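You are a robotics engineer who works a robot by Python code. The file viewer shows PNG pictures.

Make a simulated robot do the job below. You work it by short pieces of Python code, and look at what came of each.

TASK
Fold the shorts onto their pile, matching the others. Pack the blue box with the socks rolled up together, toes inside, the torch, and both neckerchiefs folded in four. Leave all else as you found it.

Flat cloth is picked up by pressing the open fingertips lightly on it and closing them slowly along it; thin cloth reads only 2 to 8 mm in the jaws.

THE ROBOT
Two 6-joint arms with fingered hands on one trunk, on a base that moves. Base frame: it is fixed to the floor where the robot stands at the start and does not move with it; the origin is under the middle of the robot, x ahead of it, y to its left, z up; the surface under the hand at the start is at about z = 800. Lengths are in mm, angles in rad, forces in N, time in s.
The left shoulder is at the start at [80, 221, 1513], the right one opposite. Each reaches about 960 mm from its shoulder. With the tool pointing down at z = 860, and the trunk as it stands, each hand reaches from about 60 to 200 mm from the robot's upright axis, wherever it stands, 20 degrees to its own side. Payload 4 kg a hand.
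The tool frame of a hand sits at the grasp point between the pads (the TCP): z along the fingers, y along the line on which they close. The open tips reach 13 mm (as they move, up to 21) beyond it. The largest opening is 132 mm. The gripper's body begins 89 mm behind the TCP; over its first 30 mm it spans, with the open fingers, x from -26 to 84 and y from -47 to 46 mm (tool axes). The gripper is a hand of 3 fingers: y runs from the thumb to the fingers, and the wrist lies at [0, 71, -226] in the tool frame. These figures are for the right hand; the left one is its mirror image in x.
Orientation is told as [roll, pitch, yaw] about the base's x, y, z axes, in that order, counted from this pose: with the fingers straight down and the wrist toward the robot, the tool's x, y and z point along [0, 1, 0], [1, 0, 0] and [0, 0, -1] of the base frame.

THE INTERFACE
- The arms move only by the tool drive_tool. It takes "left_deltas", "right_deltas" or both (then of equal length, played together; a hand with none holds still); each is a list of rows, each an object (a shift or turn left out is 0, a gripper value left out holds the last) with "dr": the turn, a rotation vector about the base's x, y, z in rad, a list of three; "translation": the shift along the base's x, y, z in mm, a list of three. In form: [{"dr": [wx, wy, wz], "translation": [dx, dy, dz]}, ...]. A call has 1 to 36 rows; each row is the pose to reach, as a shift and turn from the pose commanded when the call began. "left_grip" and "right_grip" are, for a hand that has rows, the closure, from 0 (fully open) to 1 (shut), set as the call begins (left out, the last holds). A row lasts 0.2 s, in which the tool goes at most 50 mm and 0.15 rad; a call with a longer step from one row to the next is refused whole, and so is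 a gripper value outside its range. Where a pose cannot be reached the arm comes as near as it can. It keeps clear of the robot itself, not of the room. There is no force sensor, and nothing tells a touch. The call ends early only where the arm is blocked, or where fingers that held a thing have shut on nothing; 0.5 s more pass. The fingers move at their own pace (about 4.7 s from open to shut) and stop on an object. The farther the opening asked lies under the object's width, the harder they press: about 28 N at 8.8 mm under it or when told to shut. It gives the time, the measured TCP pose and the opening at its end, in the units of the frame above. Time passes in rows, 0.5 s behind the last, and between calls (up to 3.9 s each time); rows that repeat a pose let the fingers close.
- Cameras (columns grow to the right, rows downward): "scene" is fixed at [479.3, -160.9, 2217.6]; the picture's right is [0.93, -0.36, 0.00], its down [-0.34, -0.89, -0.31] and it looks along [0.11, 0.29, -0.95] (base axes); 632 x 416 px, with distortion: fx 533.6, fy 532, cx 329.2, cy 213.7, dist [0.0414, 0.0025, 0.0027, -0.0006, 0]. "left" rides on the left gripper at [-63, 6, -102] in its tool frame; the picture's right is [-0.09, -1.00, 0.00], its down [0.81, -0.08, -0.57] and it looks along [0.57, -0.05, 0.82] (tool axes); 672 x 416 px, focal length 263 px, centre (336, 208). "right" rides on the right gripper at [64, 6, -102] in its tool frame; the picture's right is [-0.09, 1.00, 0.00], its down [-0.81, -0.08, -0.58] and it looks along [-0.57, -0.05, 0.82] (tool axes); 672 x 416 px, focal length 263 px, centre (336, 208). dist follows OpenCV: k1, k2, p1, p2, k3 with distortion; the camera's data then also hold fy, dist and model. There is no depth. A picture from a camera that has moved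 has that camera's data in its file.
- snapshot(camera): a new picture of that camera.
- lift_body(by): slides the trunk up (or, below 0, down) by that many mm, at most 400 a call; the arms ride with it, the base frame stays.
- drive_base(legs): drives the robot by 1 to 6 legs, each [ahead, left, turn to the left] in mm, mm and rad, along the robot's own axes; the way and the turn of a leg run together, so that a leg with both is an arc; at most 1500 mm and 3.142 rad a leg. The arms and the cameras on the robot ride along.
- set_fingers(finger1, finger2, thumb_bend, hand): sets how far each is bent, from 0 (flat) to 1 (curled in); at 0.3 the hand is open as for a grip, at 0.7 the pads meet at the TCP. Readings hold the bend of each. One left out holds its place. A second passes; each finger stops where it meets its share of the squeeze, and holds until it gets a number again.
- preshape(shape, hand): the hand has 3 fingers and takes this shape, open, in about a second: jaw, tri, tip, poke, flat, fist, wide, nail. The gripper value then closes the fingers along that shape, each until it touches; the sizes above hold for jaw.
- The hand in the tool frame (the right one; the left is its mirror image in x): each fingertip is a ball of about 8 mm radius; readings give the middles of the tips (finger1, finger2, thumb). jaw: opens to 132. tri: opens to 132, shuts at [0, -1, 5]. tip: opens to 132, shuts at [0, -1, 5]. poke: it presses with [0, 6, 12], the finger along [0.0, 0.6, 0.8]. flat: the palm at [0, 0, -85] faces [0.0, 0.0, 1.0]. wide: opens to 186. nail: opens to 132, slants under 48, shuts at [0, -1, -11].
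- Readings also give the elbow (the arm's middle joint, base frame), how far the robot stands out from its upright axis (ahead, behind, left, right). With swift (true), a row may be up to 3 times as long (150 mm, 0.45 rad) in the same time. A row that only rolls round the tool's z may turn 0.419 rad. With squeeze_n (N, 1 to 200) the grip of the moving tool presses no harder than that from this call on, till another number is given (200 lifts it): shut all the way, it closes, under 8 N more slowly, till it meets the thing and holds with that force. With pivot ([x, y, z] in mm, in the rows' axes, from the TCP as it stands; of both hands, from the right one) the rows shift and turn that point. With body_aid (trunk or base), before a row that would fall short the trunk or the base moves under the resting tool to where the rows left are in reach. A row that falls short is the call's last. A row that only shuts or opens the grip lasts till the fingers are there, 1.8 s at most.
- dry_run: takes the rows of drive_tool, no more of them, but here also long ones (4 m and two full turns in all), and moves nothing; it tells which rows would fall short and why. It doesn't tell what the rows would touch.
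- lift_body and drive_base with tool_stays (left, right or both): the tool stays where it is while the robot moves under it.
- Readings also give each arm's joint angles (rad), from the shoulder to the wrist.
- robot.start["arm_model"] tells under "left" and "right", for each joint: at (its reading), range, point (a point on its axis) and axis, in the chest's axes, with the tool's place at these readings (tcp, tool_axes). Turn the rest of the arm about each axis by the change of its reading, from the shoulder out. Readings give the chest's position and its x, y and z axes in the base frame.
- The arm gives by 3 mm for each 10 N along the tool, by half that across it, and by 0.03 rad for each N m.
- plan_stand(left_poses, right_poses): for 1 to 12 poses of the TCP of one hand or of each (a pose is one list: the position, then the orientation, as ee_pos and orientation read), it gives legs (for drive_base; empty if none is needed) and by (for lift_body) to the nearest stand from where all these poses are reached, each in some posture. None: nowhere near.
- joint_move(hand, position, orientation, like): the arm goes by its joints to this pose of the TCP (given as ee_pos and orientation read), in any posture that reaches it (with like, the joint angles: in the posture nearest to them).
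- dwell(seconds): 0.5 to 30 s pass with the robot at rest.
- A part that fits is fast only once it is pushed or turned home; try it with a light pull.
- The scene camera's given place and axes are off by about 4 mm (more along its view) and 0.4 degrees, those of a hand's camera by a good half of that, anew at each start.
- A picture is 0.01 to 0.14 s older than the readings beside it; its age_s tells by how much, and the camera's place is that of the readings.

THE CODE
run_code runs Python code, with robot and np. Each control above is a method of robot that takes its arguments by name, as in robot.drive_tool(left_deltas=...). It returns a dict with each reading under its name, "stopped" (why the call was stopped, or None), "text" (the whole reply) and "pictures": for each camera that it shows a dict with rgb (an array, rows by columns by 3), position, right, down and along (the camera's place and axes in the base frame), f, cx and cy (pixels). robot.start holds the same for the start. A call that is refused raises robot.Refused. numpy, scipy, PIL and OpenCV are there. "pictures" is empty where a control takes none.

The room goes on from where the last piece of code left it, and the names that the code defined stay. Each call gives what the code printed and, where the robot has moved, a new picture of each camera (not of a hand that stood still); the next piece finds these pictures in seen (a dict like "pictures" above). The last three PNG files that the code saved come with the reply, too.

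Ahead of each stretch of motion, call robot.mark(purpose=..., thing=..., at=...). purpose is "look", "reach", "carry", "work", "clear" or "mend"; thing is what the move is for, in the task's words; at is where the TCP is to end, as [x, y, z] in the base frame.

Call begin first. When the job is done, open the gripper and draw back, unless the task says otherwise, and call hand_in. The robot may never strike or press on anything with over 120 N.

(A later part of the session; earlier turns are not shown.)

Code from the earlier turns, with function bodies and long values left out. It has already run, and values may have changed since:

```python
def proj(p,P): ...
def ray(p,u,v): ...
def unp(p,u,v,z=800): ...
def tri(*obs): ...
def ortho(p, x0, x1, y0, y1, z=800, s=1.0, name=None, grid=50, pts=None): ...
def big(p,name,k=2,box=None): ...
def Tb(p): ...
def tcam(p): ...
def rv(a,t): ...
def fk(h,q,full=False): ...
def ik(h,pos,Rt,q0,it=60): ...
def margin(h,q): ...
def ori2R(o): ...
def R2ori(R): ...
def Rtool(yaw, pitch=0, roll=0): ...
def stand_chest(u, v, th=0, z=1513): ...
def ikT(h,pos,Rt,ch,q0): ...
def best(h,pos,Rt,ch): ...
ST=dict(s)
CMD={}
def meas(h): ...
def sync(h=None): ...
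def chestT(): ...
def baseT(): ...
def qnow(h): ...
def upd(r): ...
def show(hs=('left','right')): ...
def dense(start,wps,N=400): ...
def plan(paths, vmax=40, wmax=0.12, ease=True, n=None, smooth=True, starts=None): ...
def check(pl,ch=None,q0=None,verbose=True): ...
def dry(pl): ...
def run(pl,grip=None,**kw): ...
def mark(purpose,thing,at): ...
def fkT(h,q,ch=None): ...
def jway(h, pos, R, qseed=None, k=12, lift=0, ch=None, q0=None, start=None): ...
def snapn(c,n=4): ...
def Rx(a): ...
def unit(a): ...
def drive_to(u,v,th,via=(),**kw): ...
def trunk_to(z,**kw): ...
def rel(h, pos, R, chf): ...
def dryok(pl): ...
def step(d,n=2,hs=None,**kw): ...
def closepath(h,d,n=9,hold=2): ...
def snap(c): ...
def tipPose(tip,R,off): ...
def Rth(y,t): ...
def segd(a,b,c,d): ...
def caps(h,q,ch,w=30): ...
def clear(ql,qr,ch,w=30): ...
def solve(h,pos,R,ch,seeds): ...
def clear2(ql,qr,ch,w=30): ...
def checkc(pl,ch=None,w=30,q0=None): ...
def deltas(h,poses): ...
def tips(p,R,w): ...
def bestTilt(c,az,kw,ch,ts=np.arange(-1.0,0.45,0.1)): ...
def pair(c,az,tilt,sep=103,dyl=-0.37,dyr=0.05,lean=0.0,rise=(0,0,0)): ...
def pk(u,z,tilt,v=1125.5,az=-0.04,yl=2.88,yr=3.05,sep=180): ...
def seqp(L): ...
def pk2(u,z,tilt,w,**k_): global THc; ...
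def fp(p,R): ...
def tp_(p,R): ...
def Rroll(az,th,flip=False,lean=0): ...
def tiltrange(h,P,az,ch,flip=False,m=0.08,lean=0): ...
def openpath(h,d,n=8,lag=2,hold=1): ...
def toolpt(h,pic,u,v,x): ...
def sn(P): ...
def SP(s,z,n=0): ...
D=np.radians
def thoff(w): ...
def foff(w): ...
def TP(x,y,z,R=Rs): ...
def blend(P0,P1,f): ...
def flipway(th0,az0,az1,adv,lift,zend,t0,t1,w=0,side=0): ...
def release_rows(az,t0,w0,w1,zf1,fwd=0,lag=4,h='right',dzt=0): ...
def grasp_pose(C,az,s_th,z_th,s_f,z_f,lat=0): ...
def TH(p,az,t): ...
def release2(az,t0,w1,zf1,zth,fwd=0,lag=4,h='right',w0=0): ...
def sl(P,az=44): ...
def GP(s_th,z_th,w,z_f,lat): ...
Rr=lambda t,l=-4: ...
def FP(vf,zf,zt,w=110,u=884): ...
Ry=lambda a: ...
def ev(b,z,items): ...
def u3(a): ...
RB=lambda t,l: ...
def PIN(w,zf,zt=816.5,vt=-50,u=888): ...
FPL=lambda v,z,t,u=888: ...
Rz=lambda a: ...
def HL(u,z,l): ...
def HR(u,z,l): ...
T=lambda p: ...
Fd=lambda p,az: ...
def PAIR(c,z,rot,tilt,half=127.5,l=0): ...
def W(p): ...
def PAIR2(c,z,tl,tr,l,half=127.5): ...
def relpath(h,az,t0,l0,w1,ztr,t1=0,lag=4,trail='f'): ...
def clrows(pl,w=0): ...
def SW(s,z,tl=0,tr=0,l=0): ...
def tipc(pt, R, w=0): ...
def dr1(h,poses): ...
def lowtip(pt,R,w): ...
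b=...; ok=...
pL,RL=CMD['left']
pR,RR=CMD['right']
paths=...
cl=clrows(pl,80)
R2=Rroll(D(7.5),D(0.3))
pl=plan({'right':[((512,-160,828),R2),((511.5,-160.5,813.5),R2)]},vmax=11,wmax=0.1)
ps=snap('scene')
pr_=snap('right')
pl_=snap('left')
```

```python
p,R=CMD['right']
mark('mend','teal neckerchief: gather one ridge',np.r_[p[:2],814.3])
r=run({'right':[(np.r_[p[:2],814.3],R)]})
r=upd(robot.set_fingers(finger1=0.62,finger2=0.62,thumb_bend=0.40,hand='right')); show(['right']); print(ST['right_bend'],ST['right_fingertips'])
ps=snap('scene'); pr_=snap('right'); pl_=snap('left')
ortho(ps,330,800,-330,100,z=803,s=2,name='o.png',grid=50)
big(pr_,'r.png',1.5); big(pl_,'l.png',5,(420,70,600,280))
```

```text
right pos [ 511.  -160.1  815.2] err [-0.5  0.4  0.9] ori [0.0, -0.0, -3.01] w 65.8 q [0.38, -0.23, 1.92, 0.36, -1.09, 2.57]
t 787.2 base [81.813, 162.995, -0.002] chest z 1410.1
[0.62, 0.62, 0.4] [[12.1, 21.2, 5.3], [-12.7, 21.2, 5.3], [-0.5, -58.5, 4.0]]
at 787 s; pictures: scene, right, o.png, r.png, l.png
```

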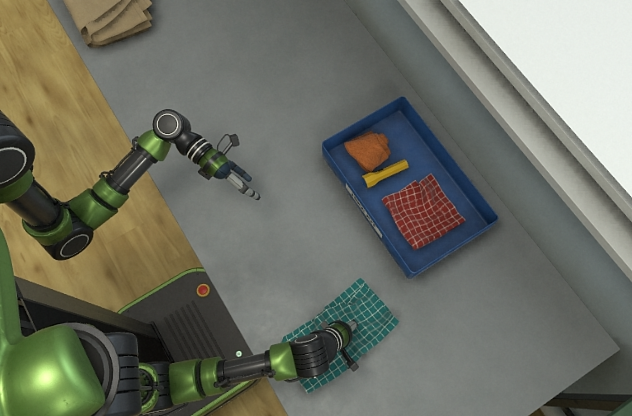

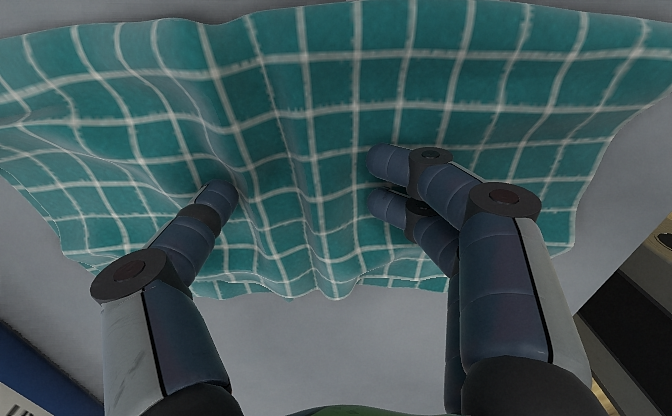

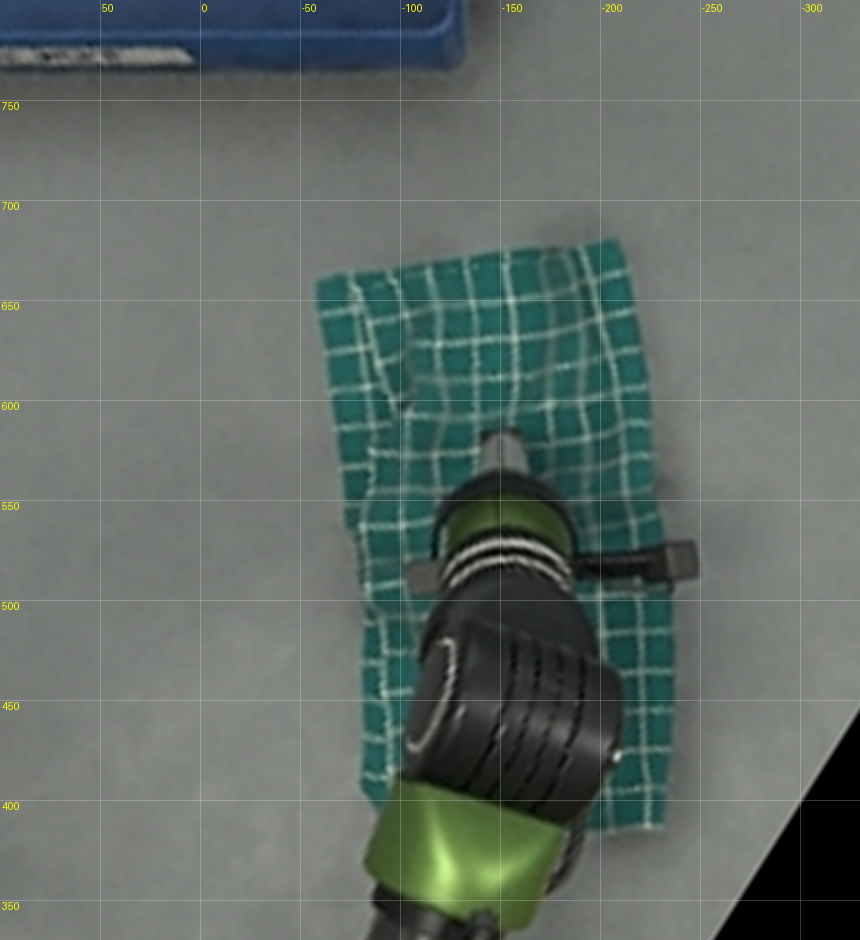

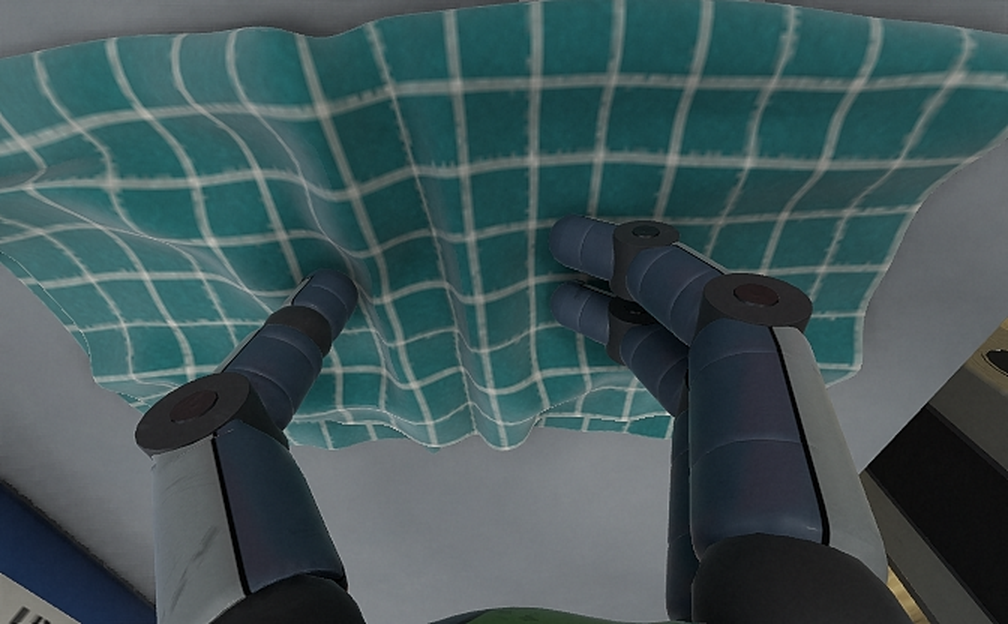

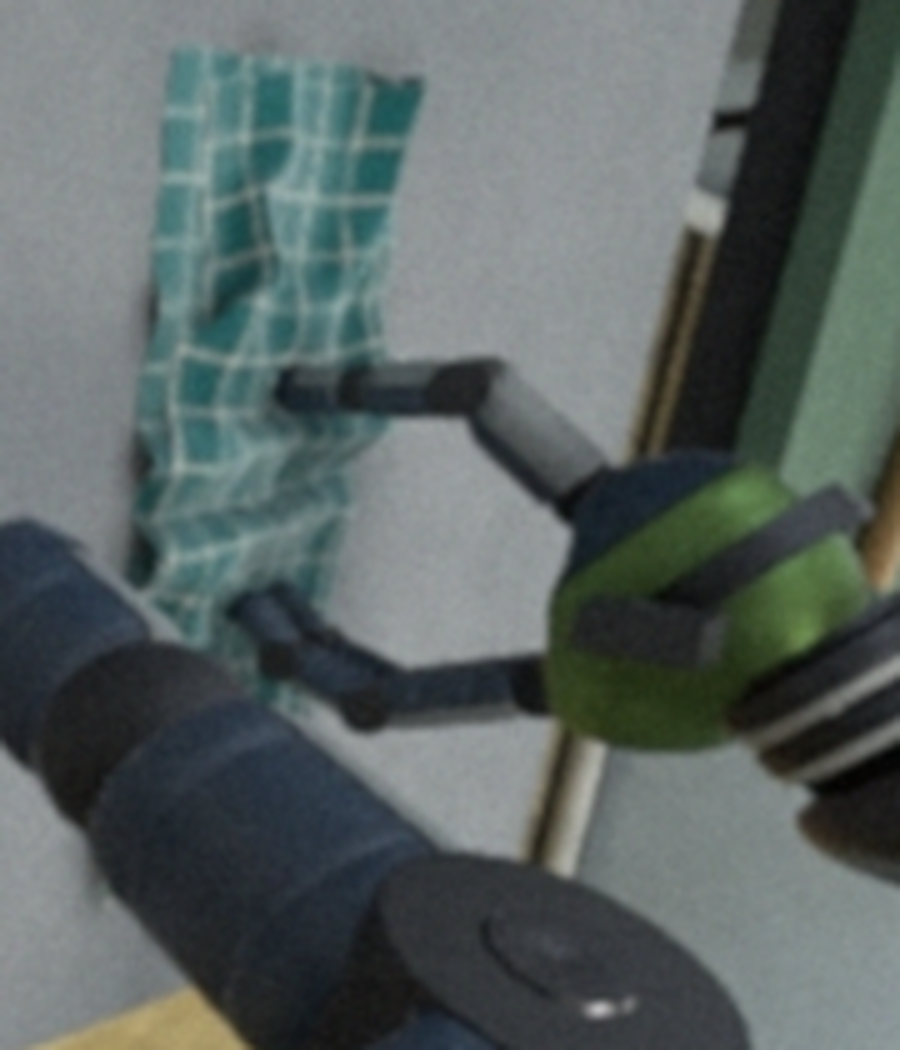

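```python
ortho(pr_,440,620,-240,-60,z=805,s=5.5,name='o2.png',grid=10); print(tips(*CMD['right'],0))
```

```text
[[ 505.6 -173.4  809. ]
 [ 502.5 -149.6  809. ]
 [ 520.1 -159.4  810. ]]
at 787 s; pictures: o2.png
```

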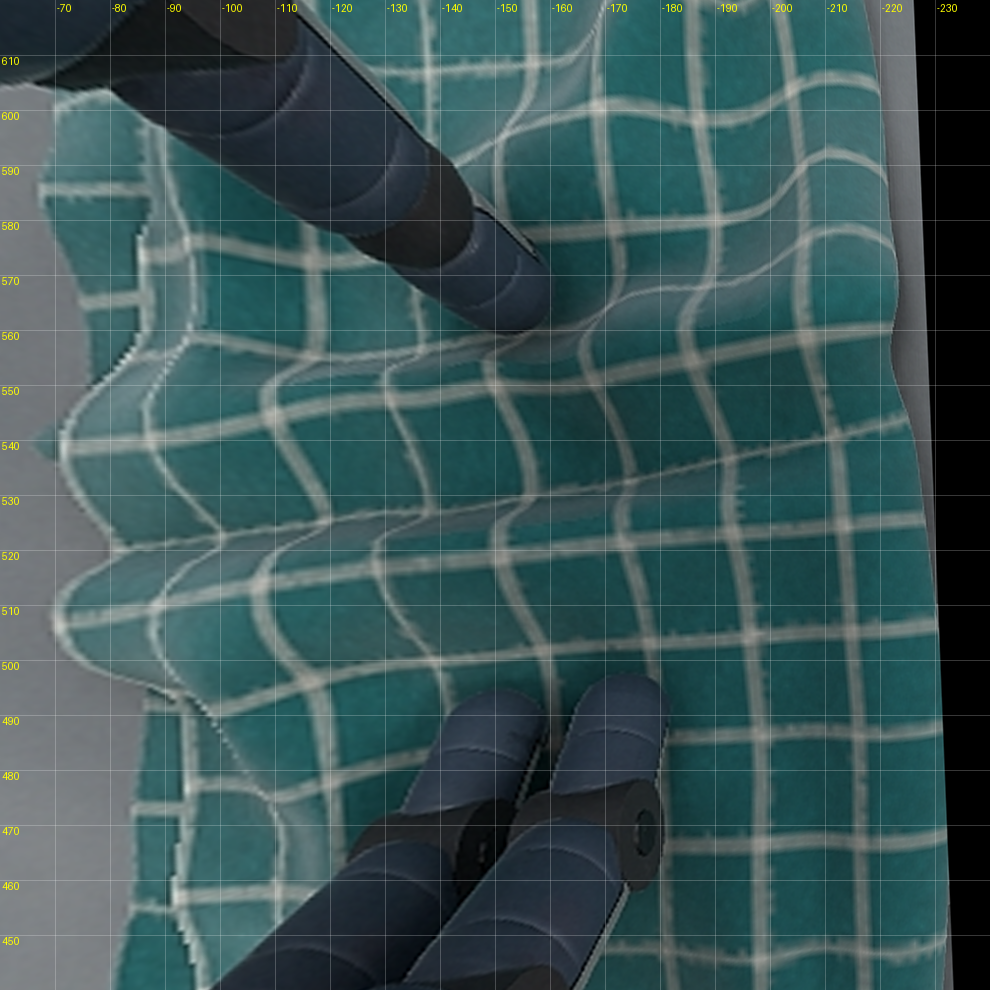

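```python
r=upd(robot.set_fingers(finger1=0.60,finger2=0.60,thumb_bend=0.31,hand='right')); print(ST['right_bend'],ST['right_fingertips'])
p,R=CMD['right']; c=np.array([537,-158,836.])
pl={'right':plan({'right':[(p+[0,0,16],R)]},n=2,ease=False)['right']}
r=run(pl)
pl=plan({'right':[(c,R)]},n=10)
r=run(pl,grip={'right':1-31/132}); show(['right']); print(ST['right_bend'],ST['right_fingertips'])
ps=snap('scene'); pr_=snap('right'); pl_=snap('left')
ortho(pr_,440,620,-240,-60,z=805,s=5.5,name='o2.png',grid=10)
big(pr_,'r.png',1.5); big(pl_,'l.png',5,(420,70,600,280))
```

```text
[0.6, 0.6, 0.32] [[11.3, 24.3, 5.5], [-12.1, 24.0, 5.1], [0.4, -73.1, 4.2]]
right pos [ 536.1 -157.8  836.4] err [-0.9  0.2  0.4] ori [0.0, -0.0, -3.01] w 31.3 q [0.34, -0.16, 1.93, 0.32, -1.14, 2.63]
t 791.3 base [81.813, 162.995, -0.002] chest z 1410.2
[0.61, 0.61, 0.6] [[11.2, 23.2, 5.0], [-12.7, 23.1, 4.7], [0.0, -24.9, 3.8]]
at 791 s; pictures: scene, right, o2.png, r.png, l.png
```

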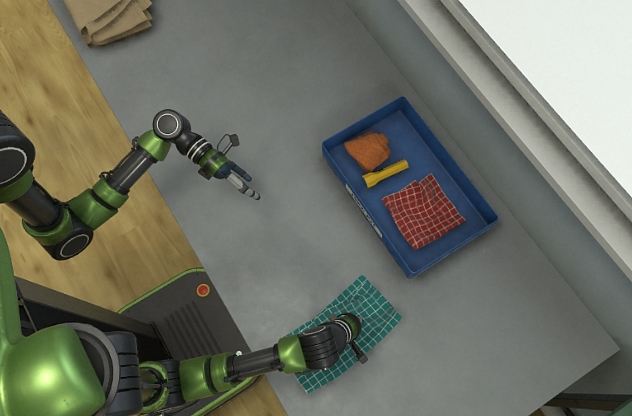

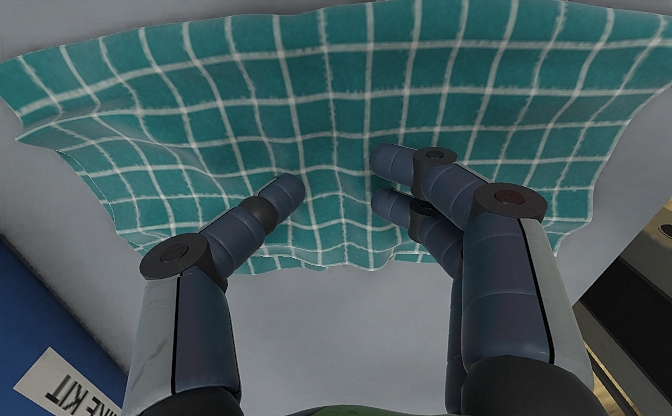

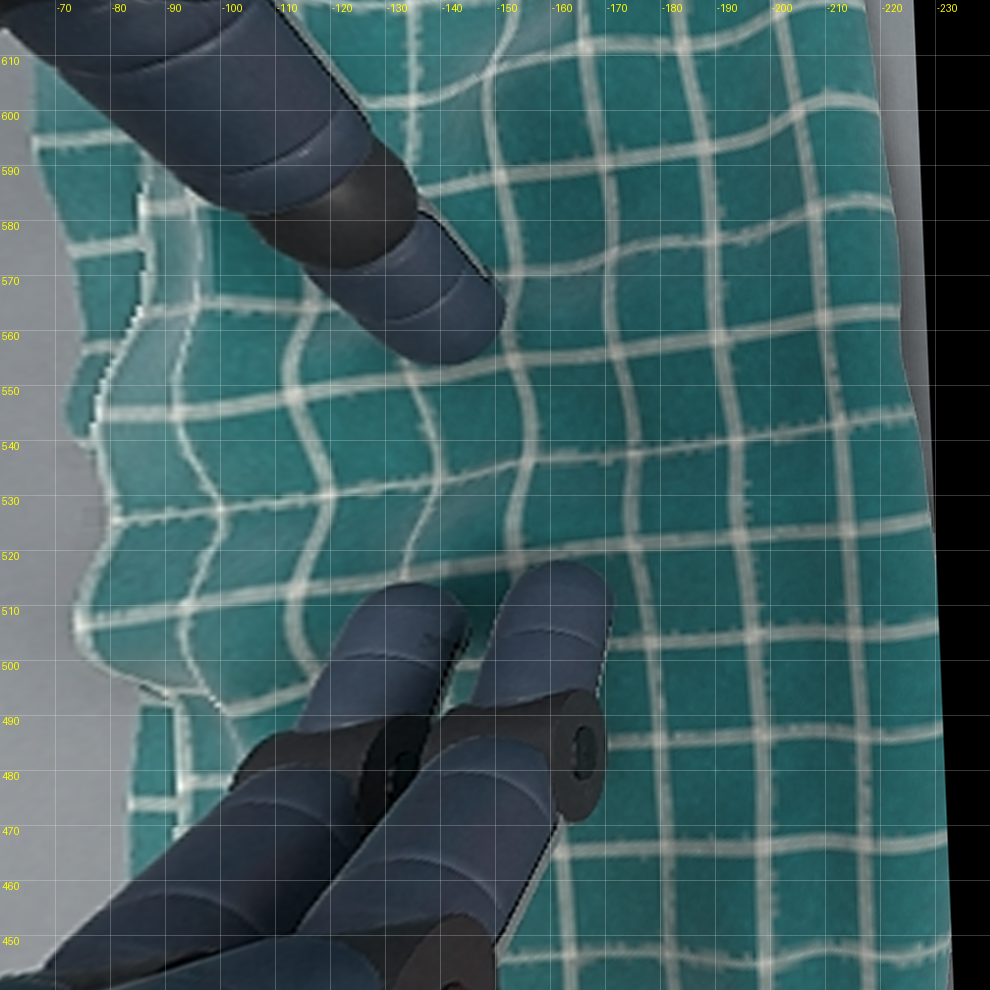

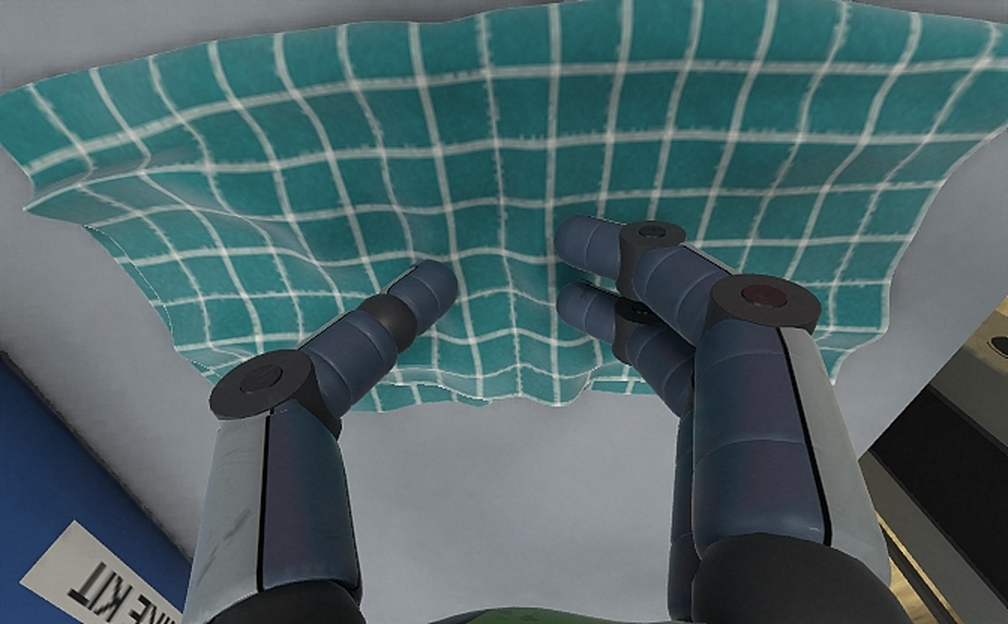

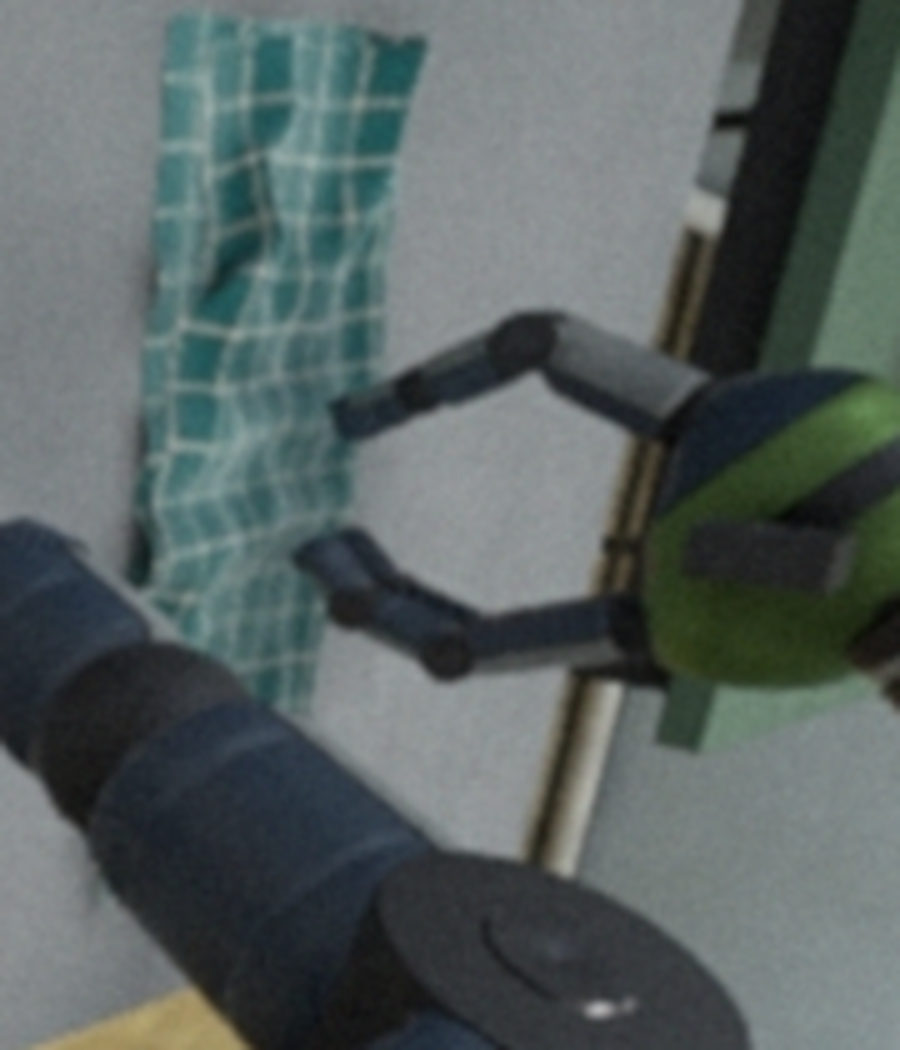

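```python
R2=Rroll(D(8),D(0.6))
pl=plan({'right':[((535.8,-154,822),R2),((535.6,-154,813.5),R2)]},vmax=9,wmax=0.1); check(pl)
mark('reach','teal neckerchief',(535.6,-154,813.5))
r=run(pl); show(['right']); print(ST['right_fingertips'])
r=run({'right':closepath('right',(0,0,0),6,2)},grip={'right':1}); show(['right']); print(ST['right_bend'],ST['right_fingertips'])
ps=snap('scene'); pr_=snap('right'); pl_=snap('left')
ortho(ps,330,800,-330,100,z=803,s=2,name='o.png',grid=50)
big(pr_,'r.png',1.5); big(pl_,'l.png',5,(420,70,600,280))
```

```text
right rows 5 min margin 0.37 at 0 max dq 0.03 err 0.0002 q end [0.32, -0.16, 1.85, 0.33, -1.09, 2.62] low elbow [ 143.6  -54.1 1034. ]
right pos [ 535.  -153.5  815.2] err [-0.6  0.5  1.7] ori [0.0, -0.0, -3.0] w 31.5 q [0.33, -0.17, 1.87, 0.33, -1.09, 2.61]
t 792.5 base [81.813, 162.995, -0.002] chest z 1410.2
[[11.2, 23.2, 5.0], [-12.7, 23.1, 4.7], [0.0, -24.9, 3.8]]
right pos [ 534.4 -153.2  816.4] err [-1.2  0.8  2.9] ori [0.0, -0.0, -3.0] w 0.0 q [0.33, -0.17, 1.88, 0.33, -1.09, 2.61]
t 796.2 base [81.813, 162.995, -0.002] chest z 1410.2
[0.7, 0.7, 0.7] [[12.4, 7.2, 6.5], [-12.7, 7.5, 6.7], [-1.1, -10.0, 4.1]]
at 796 s; pictures: scene, right, o.png, r.png, l.png
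```

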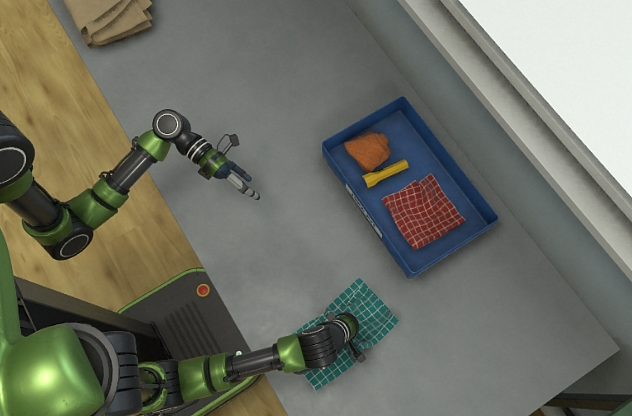

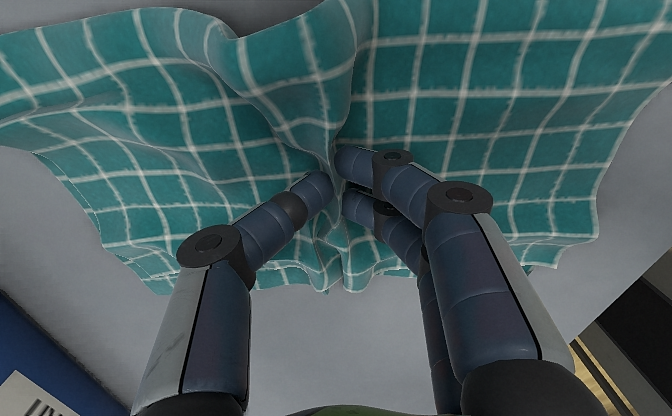

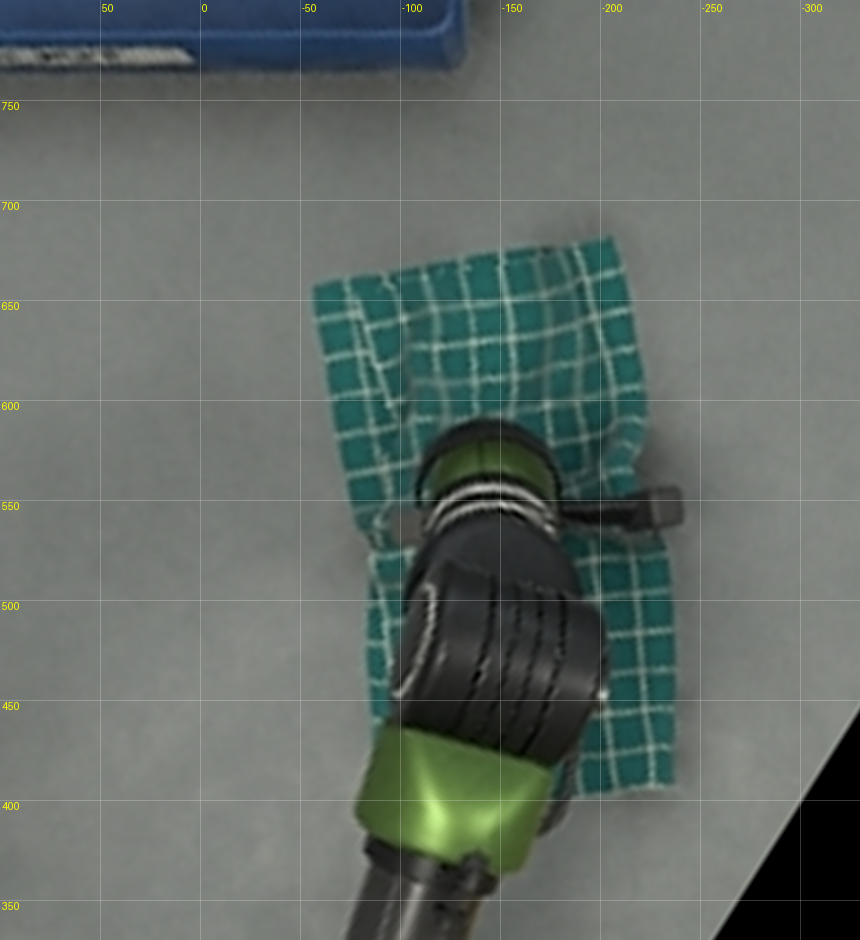

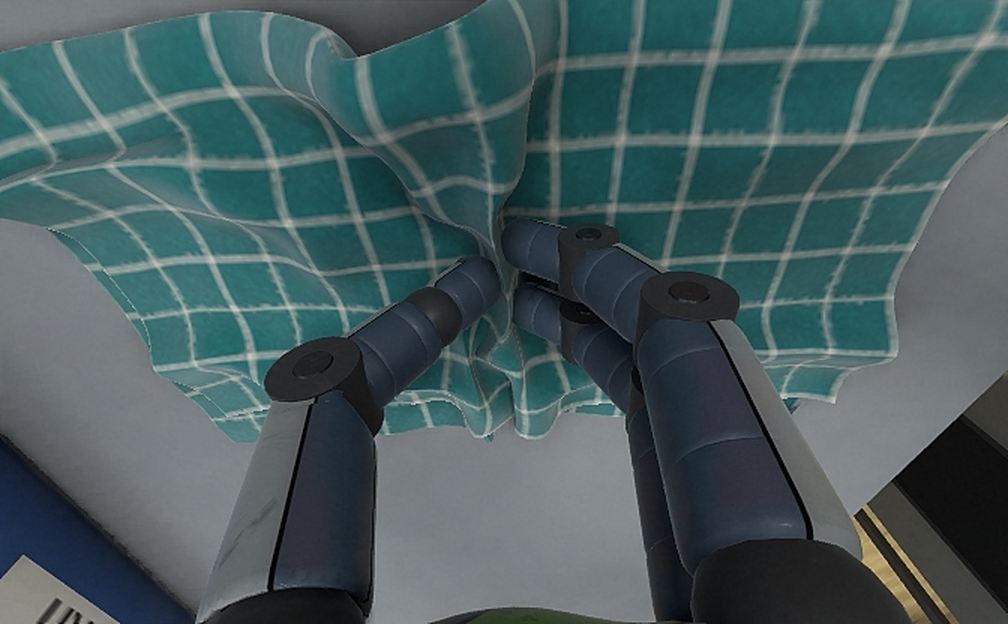

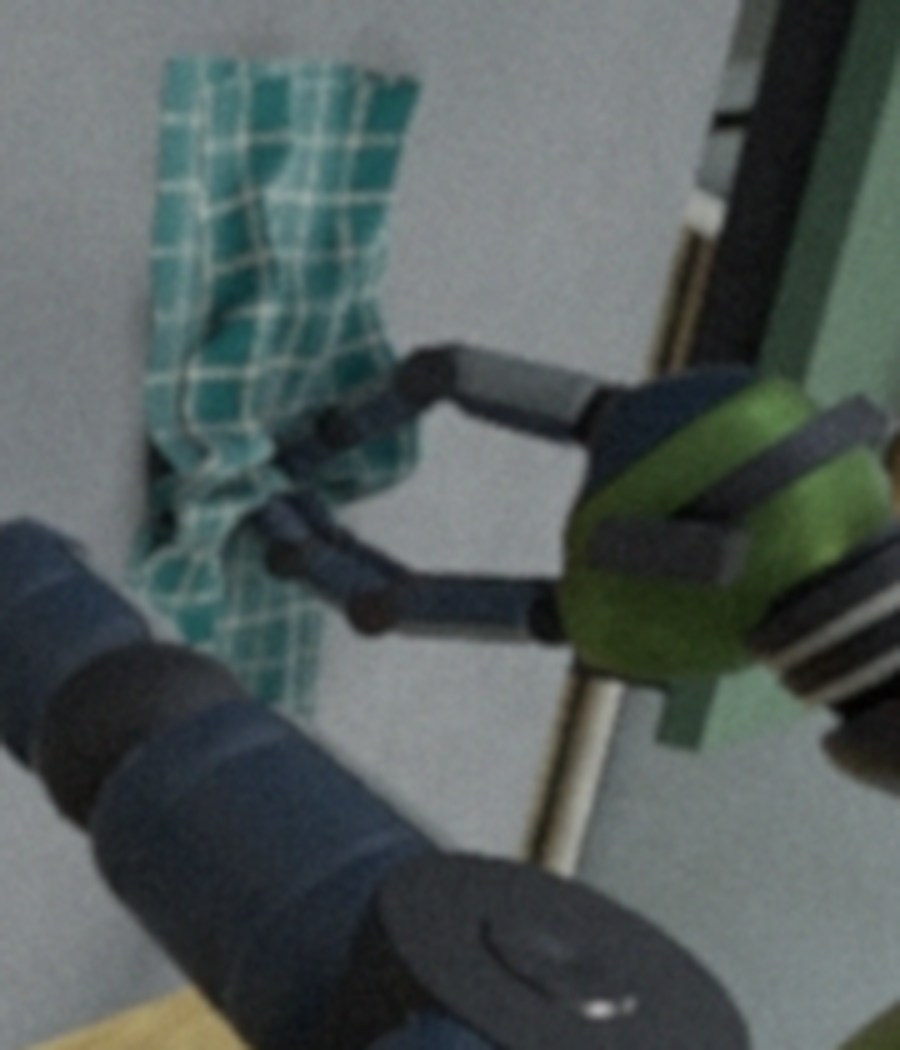

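```python
p,R=CMD['right']
pl=plan({'right':[(p+[0,0,45],R)]},vmax=12,wmax=0.1); check(pl)
mark('work','teal neckerchief: fold in four',(560,-158,975))
r=run(pl); show(['right']); print(ST['right_bend'],ST['right_fingertips'])
ps=snap('scene'); pr_=snap('right'); pl_=snap('left')
big(pr_,'r.png',1.5); big(pl_,'l.png',5,(420,70,600,280))
```

```text
right rows 6 min margin 0.34 at 5 max dq 0.03 err 0.0001 q end [0.32, -0.14, 1.97, 0.31, -1.21, 2.66] low elbow [ 145.3  -54.9 1034. ]
right pos [ 534.9 -153.3  859.4] err [-0.7  0.7  0.9] ori [0.0, -0.01, -3.0] w 0.0 q [0.33, -0.16, 1.99, 0.31, -1.21, 2.65]
t 797.8 base [81.813, 162.995, -0.002] chest z 1410.2
[0.7, 0.7, 0.7] [[12.4, 7.2, 6.5], [-12.7, 7.5, 6.7], [-1.1, -10.0, 4.1]]
at 798 s; pictures: scene, right, r.png, l.png
```

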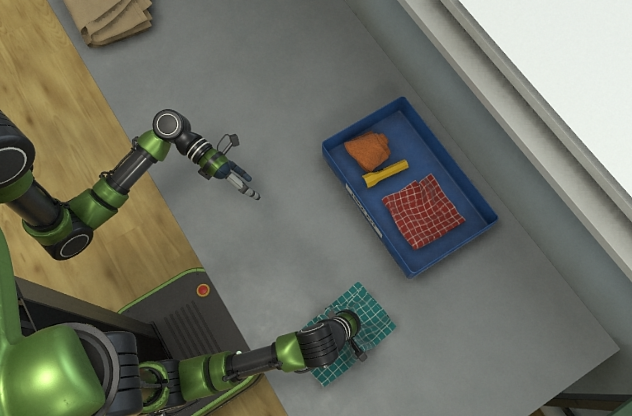

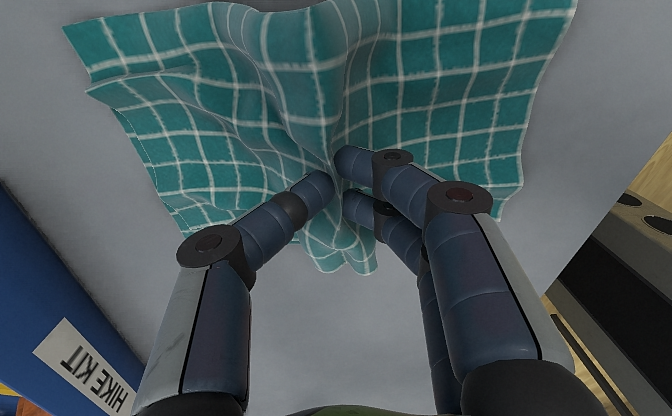

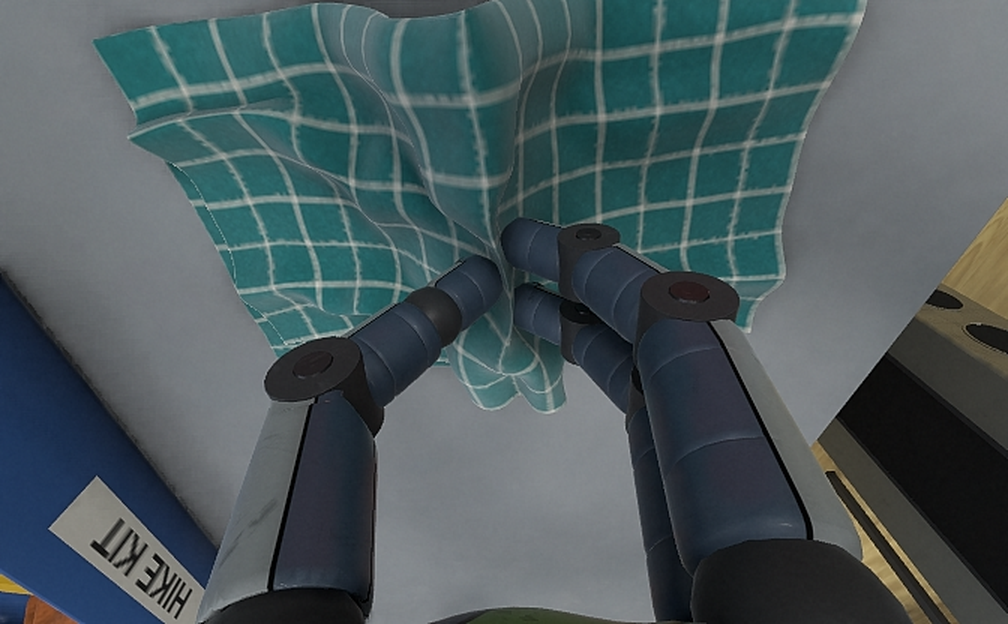

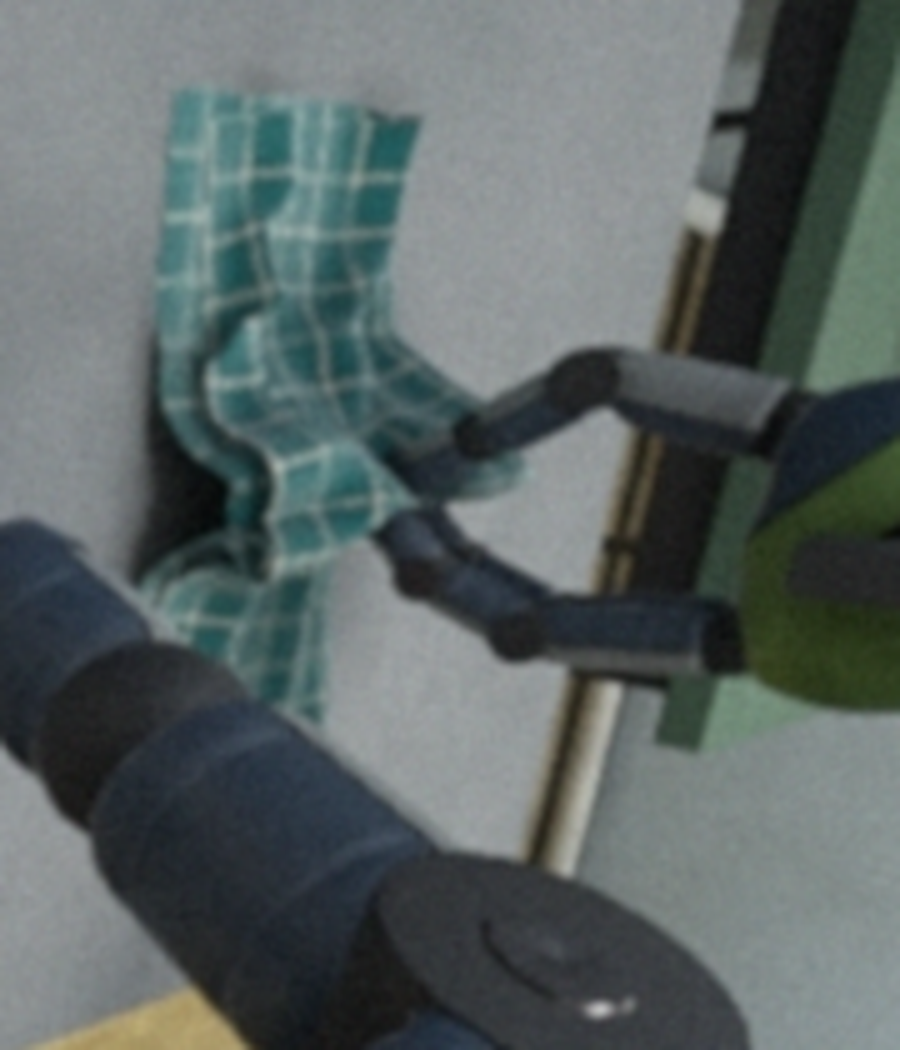

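```python
p,R=CMD['right']
pl=plan({'right':[(np.r_[p[:2],915],R)]},vmax=14,wmax=0.1); check(pl)
r=run(pl); show(['right']); print(ST['right_bend'],ST['right_fingertips'])
ps=snap('scene'); pr_=snap('right'); pl_=snap('left')
big(pr_,'r.png',1.5); big(pl_,'l.png',5,(420,70,600,280))
```

```text
right rows 6 min margin 0.29 at 5 max dq 0.04 err 0.0001 q end [0.32, -0.11, 2.11, 0.29, -1.37, 2.71] low elbow [ 158.1  -59.3 1033.6]
right pos [ 534.8 -153.4  915.6] err [-0.8  0.6  0.6] ori [0.0, -0.01, -3.0] w 0.0 q [0.33, -0.12, 2.13, 0.3, -1.38, 2.71]
t 799.6 base [81.813, 162.995, -0.002] chest z 1410.1
[0.7, 0.7, 0.7] [[12.4, 7.2, 6.5], [-12.7, 7.5, 6.7], [-1.1, -10.0, 4.1]]
at 800 s; pictures: scene, right, r.png, l.png
```

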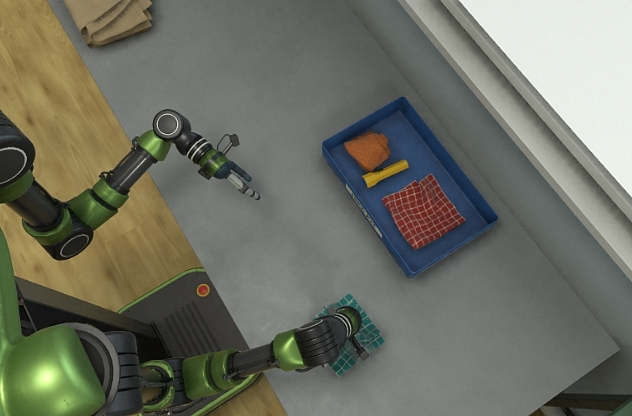

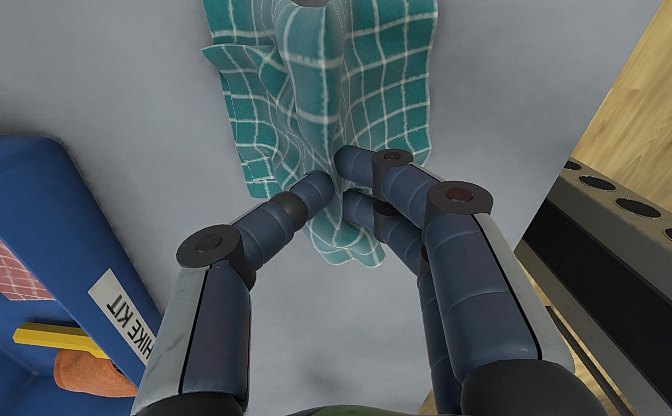

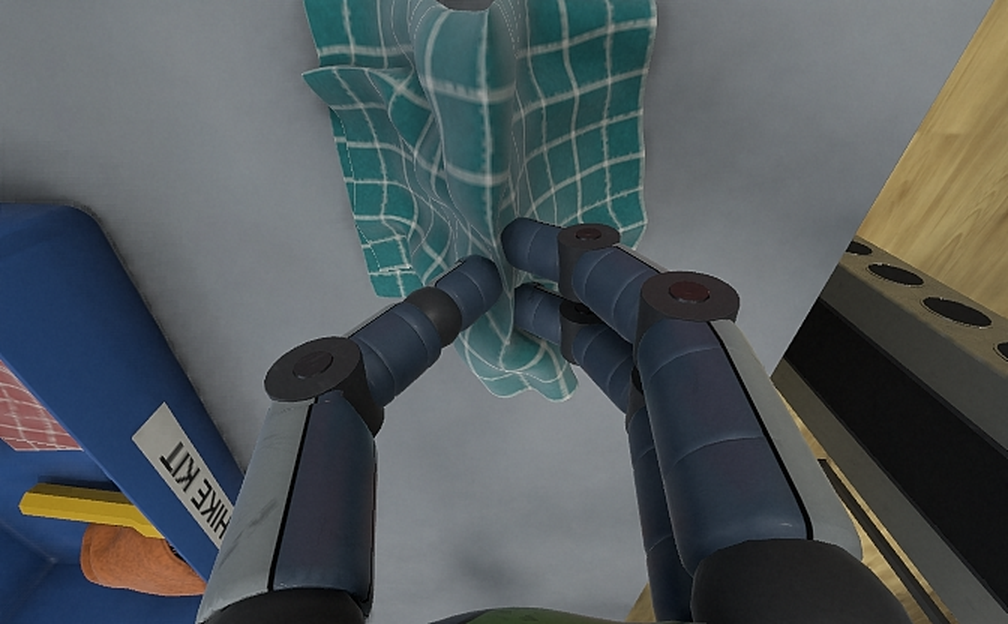

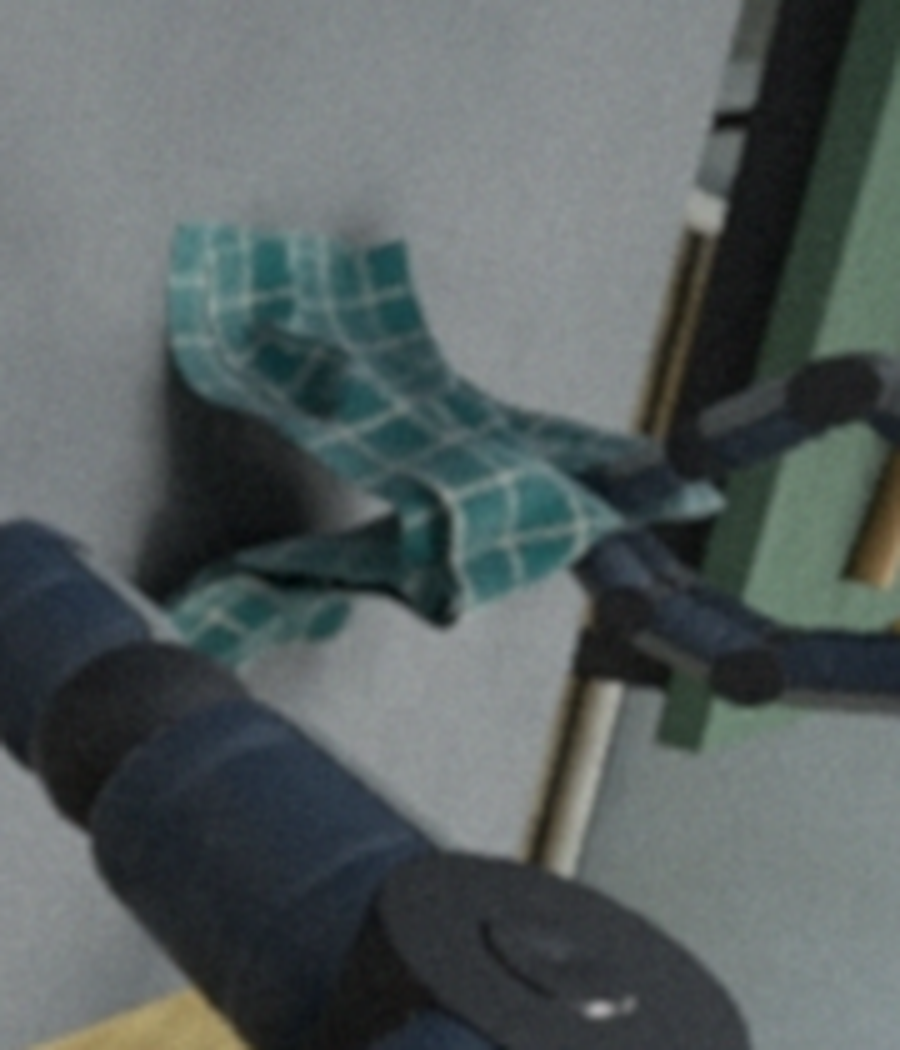

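```python
p,R=CMD['right']
pl=plan({'right':[(np.r_[p[:2]+[3,0],962],R),((570,-160,992),Rroll(D(18),D(-3)))]},vmax=15,wmax=0.08); check(pl)
if dryok(pl):
    r=run(pl); show(['right']); print(ST['right_bend'],ST['right_fingertips'])
    ps=snap('scene'); pr_=snap('right'); pl_=snap('left')
    big(pr_,'r.png',1.5); big(pl_,'l.png',4,(440,40,672,280)); big(ps,'s.png',6,(280,260,420,400))
```

```text
right rows 8 min margin 0.24 at 3 max dq 0.05 err 0.0000 q end [0.36, 0.05, 2.16, 0.44, -1.59, 2.62] low elbow [ 160.1  -59.9 1033.5]
right pos [ 569.1 -159.9  992.2] err [-0.9  0.1  0.2] ori [0.0, 0.05, -2.83] w 0.0 q [0.37, 0.04, 2.18, 0.44, -1.6, 2.62]
t 801.6 base [81.813, 162.995, -0.002] chest z 1410.1
[0.7, 0.7, 0.7] [[12.4, 7.2, 6.5], [-12.7, 7.5, 6.7], [-1.1, -10.0, 4.1]]
at 802 s; pictures: scene, right, r.png, l.png, s.png
```

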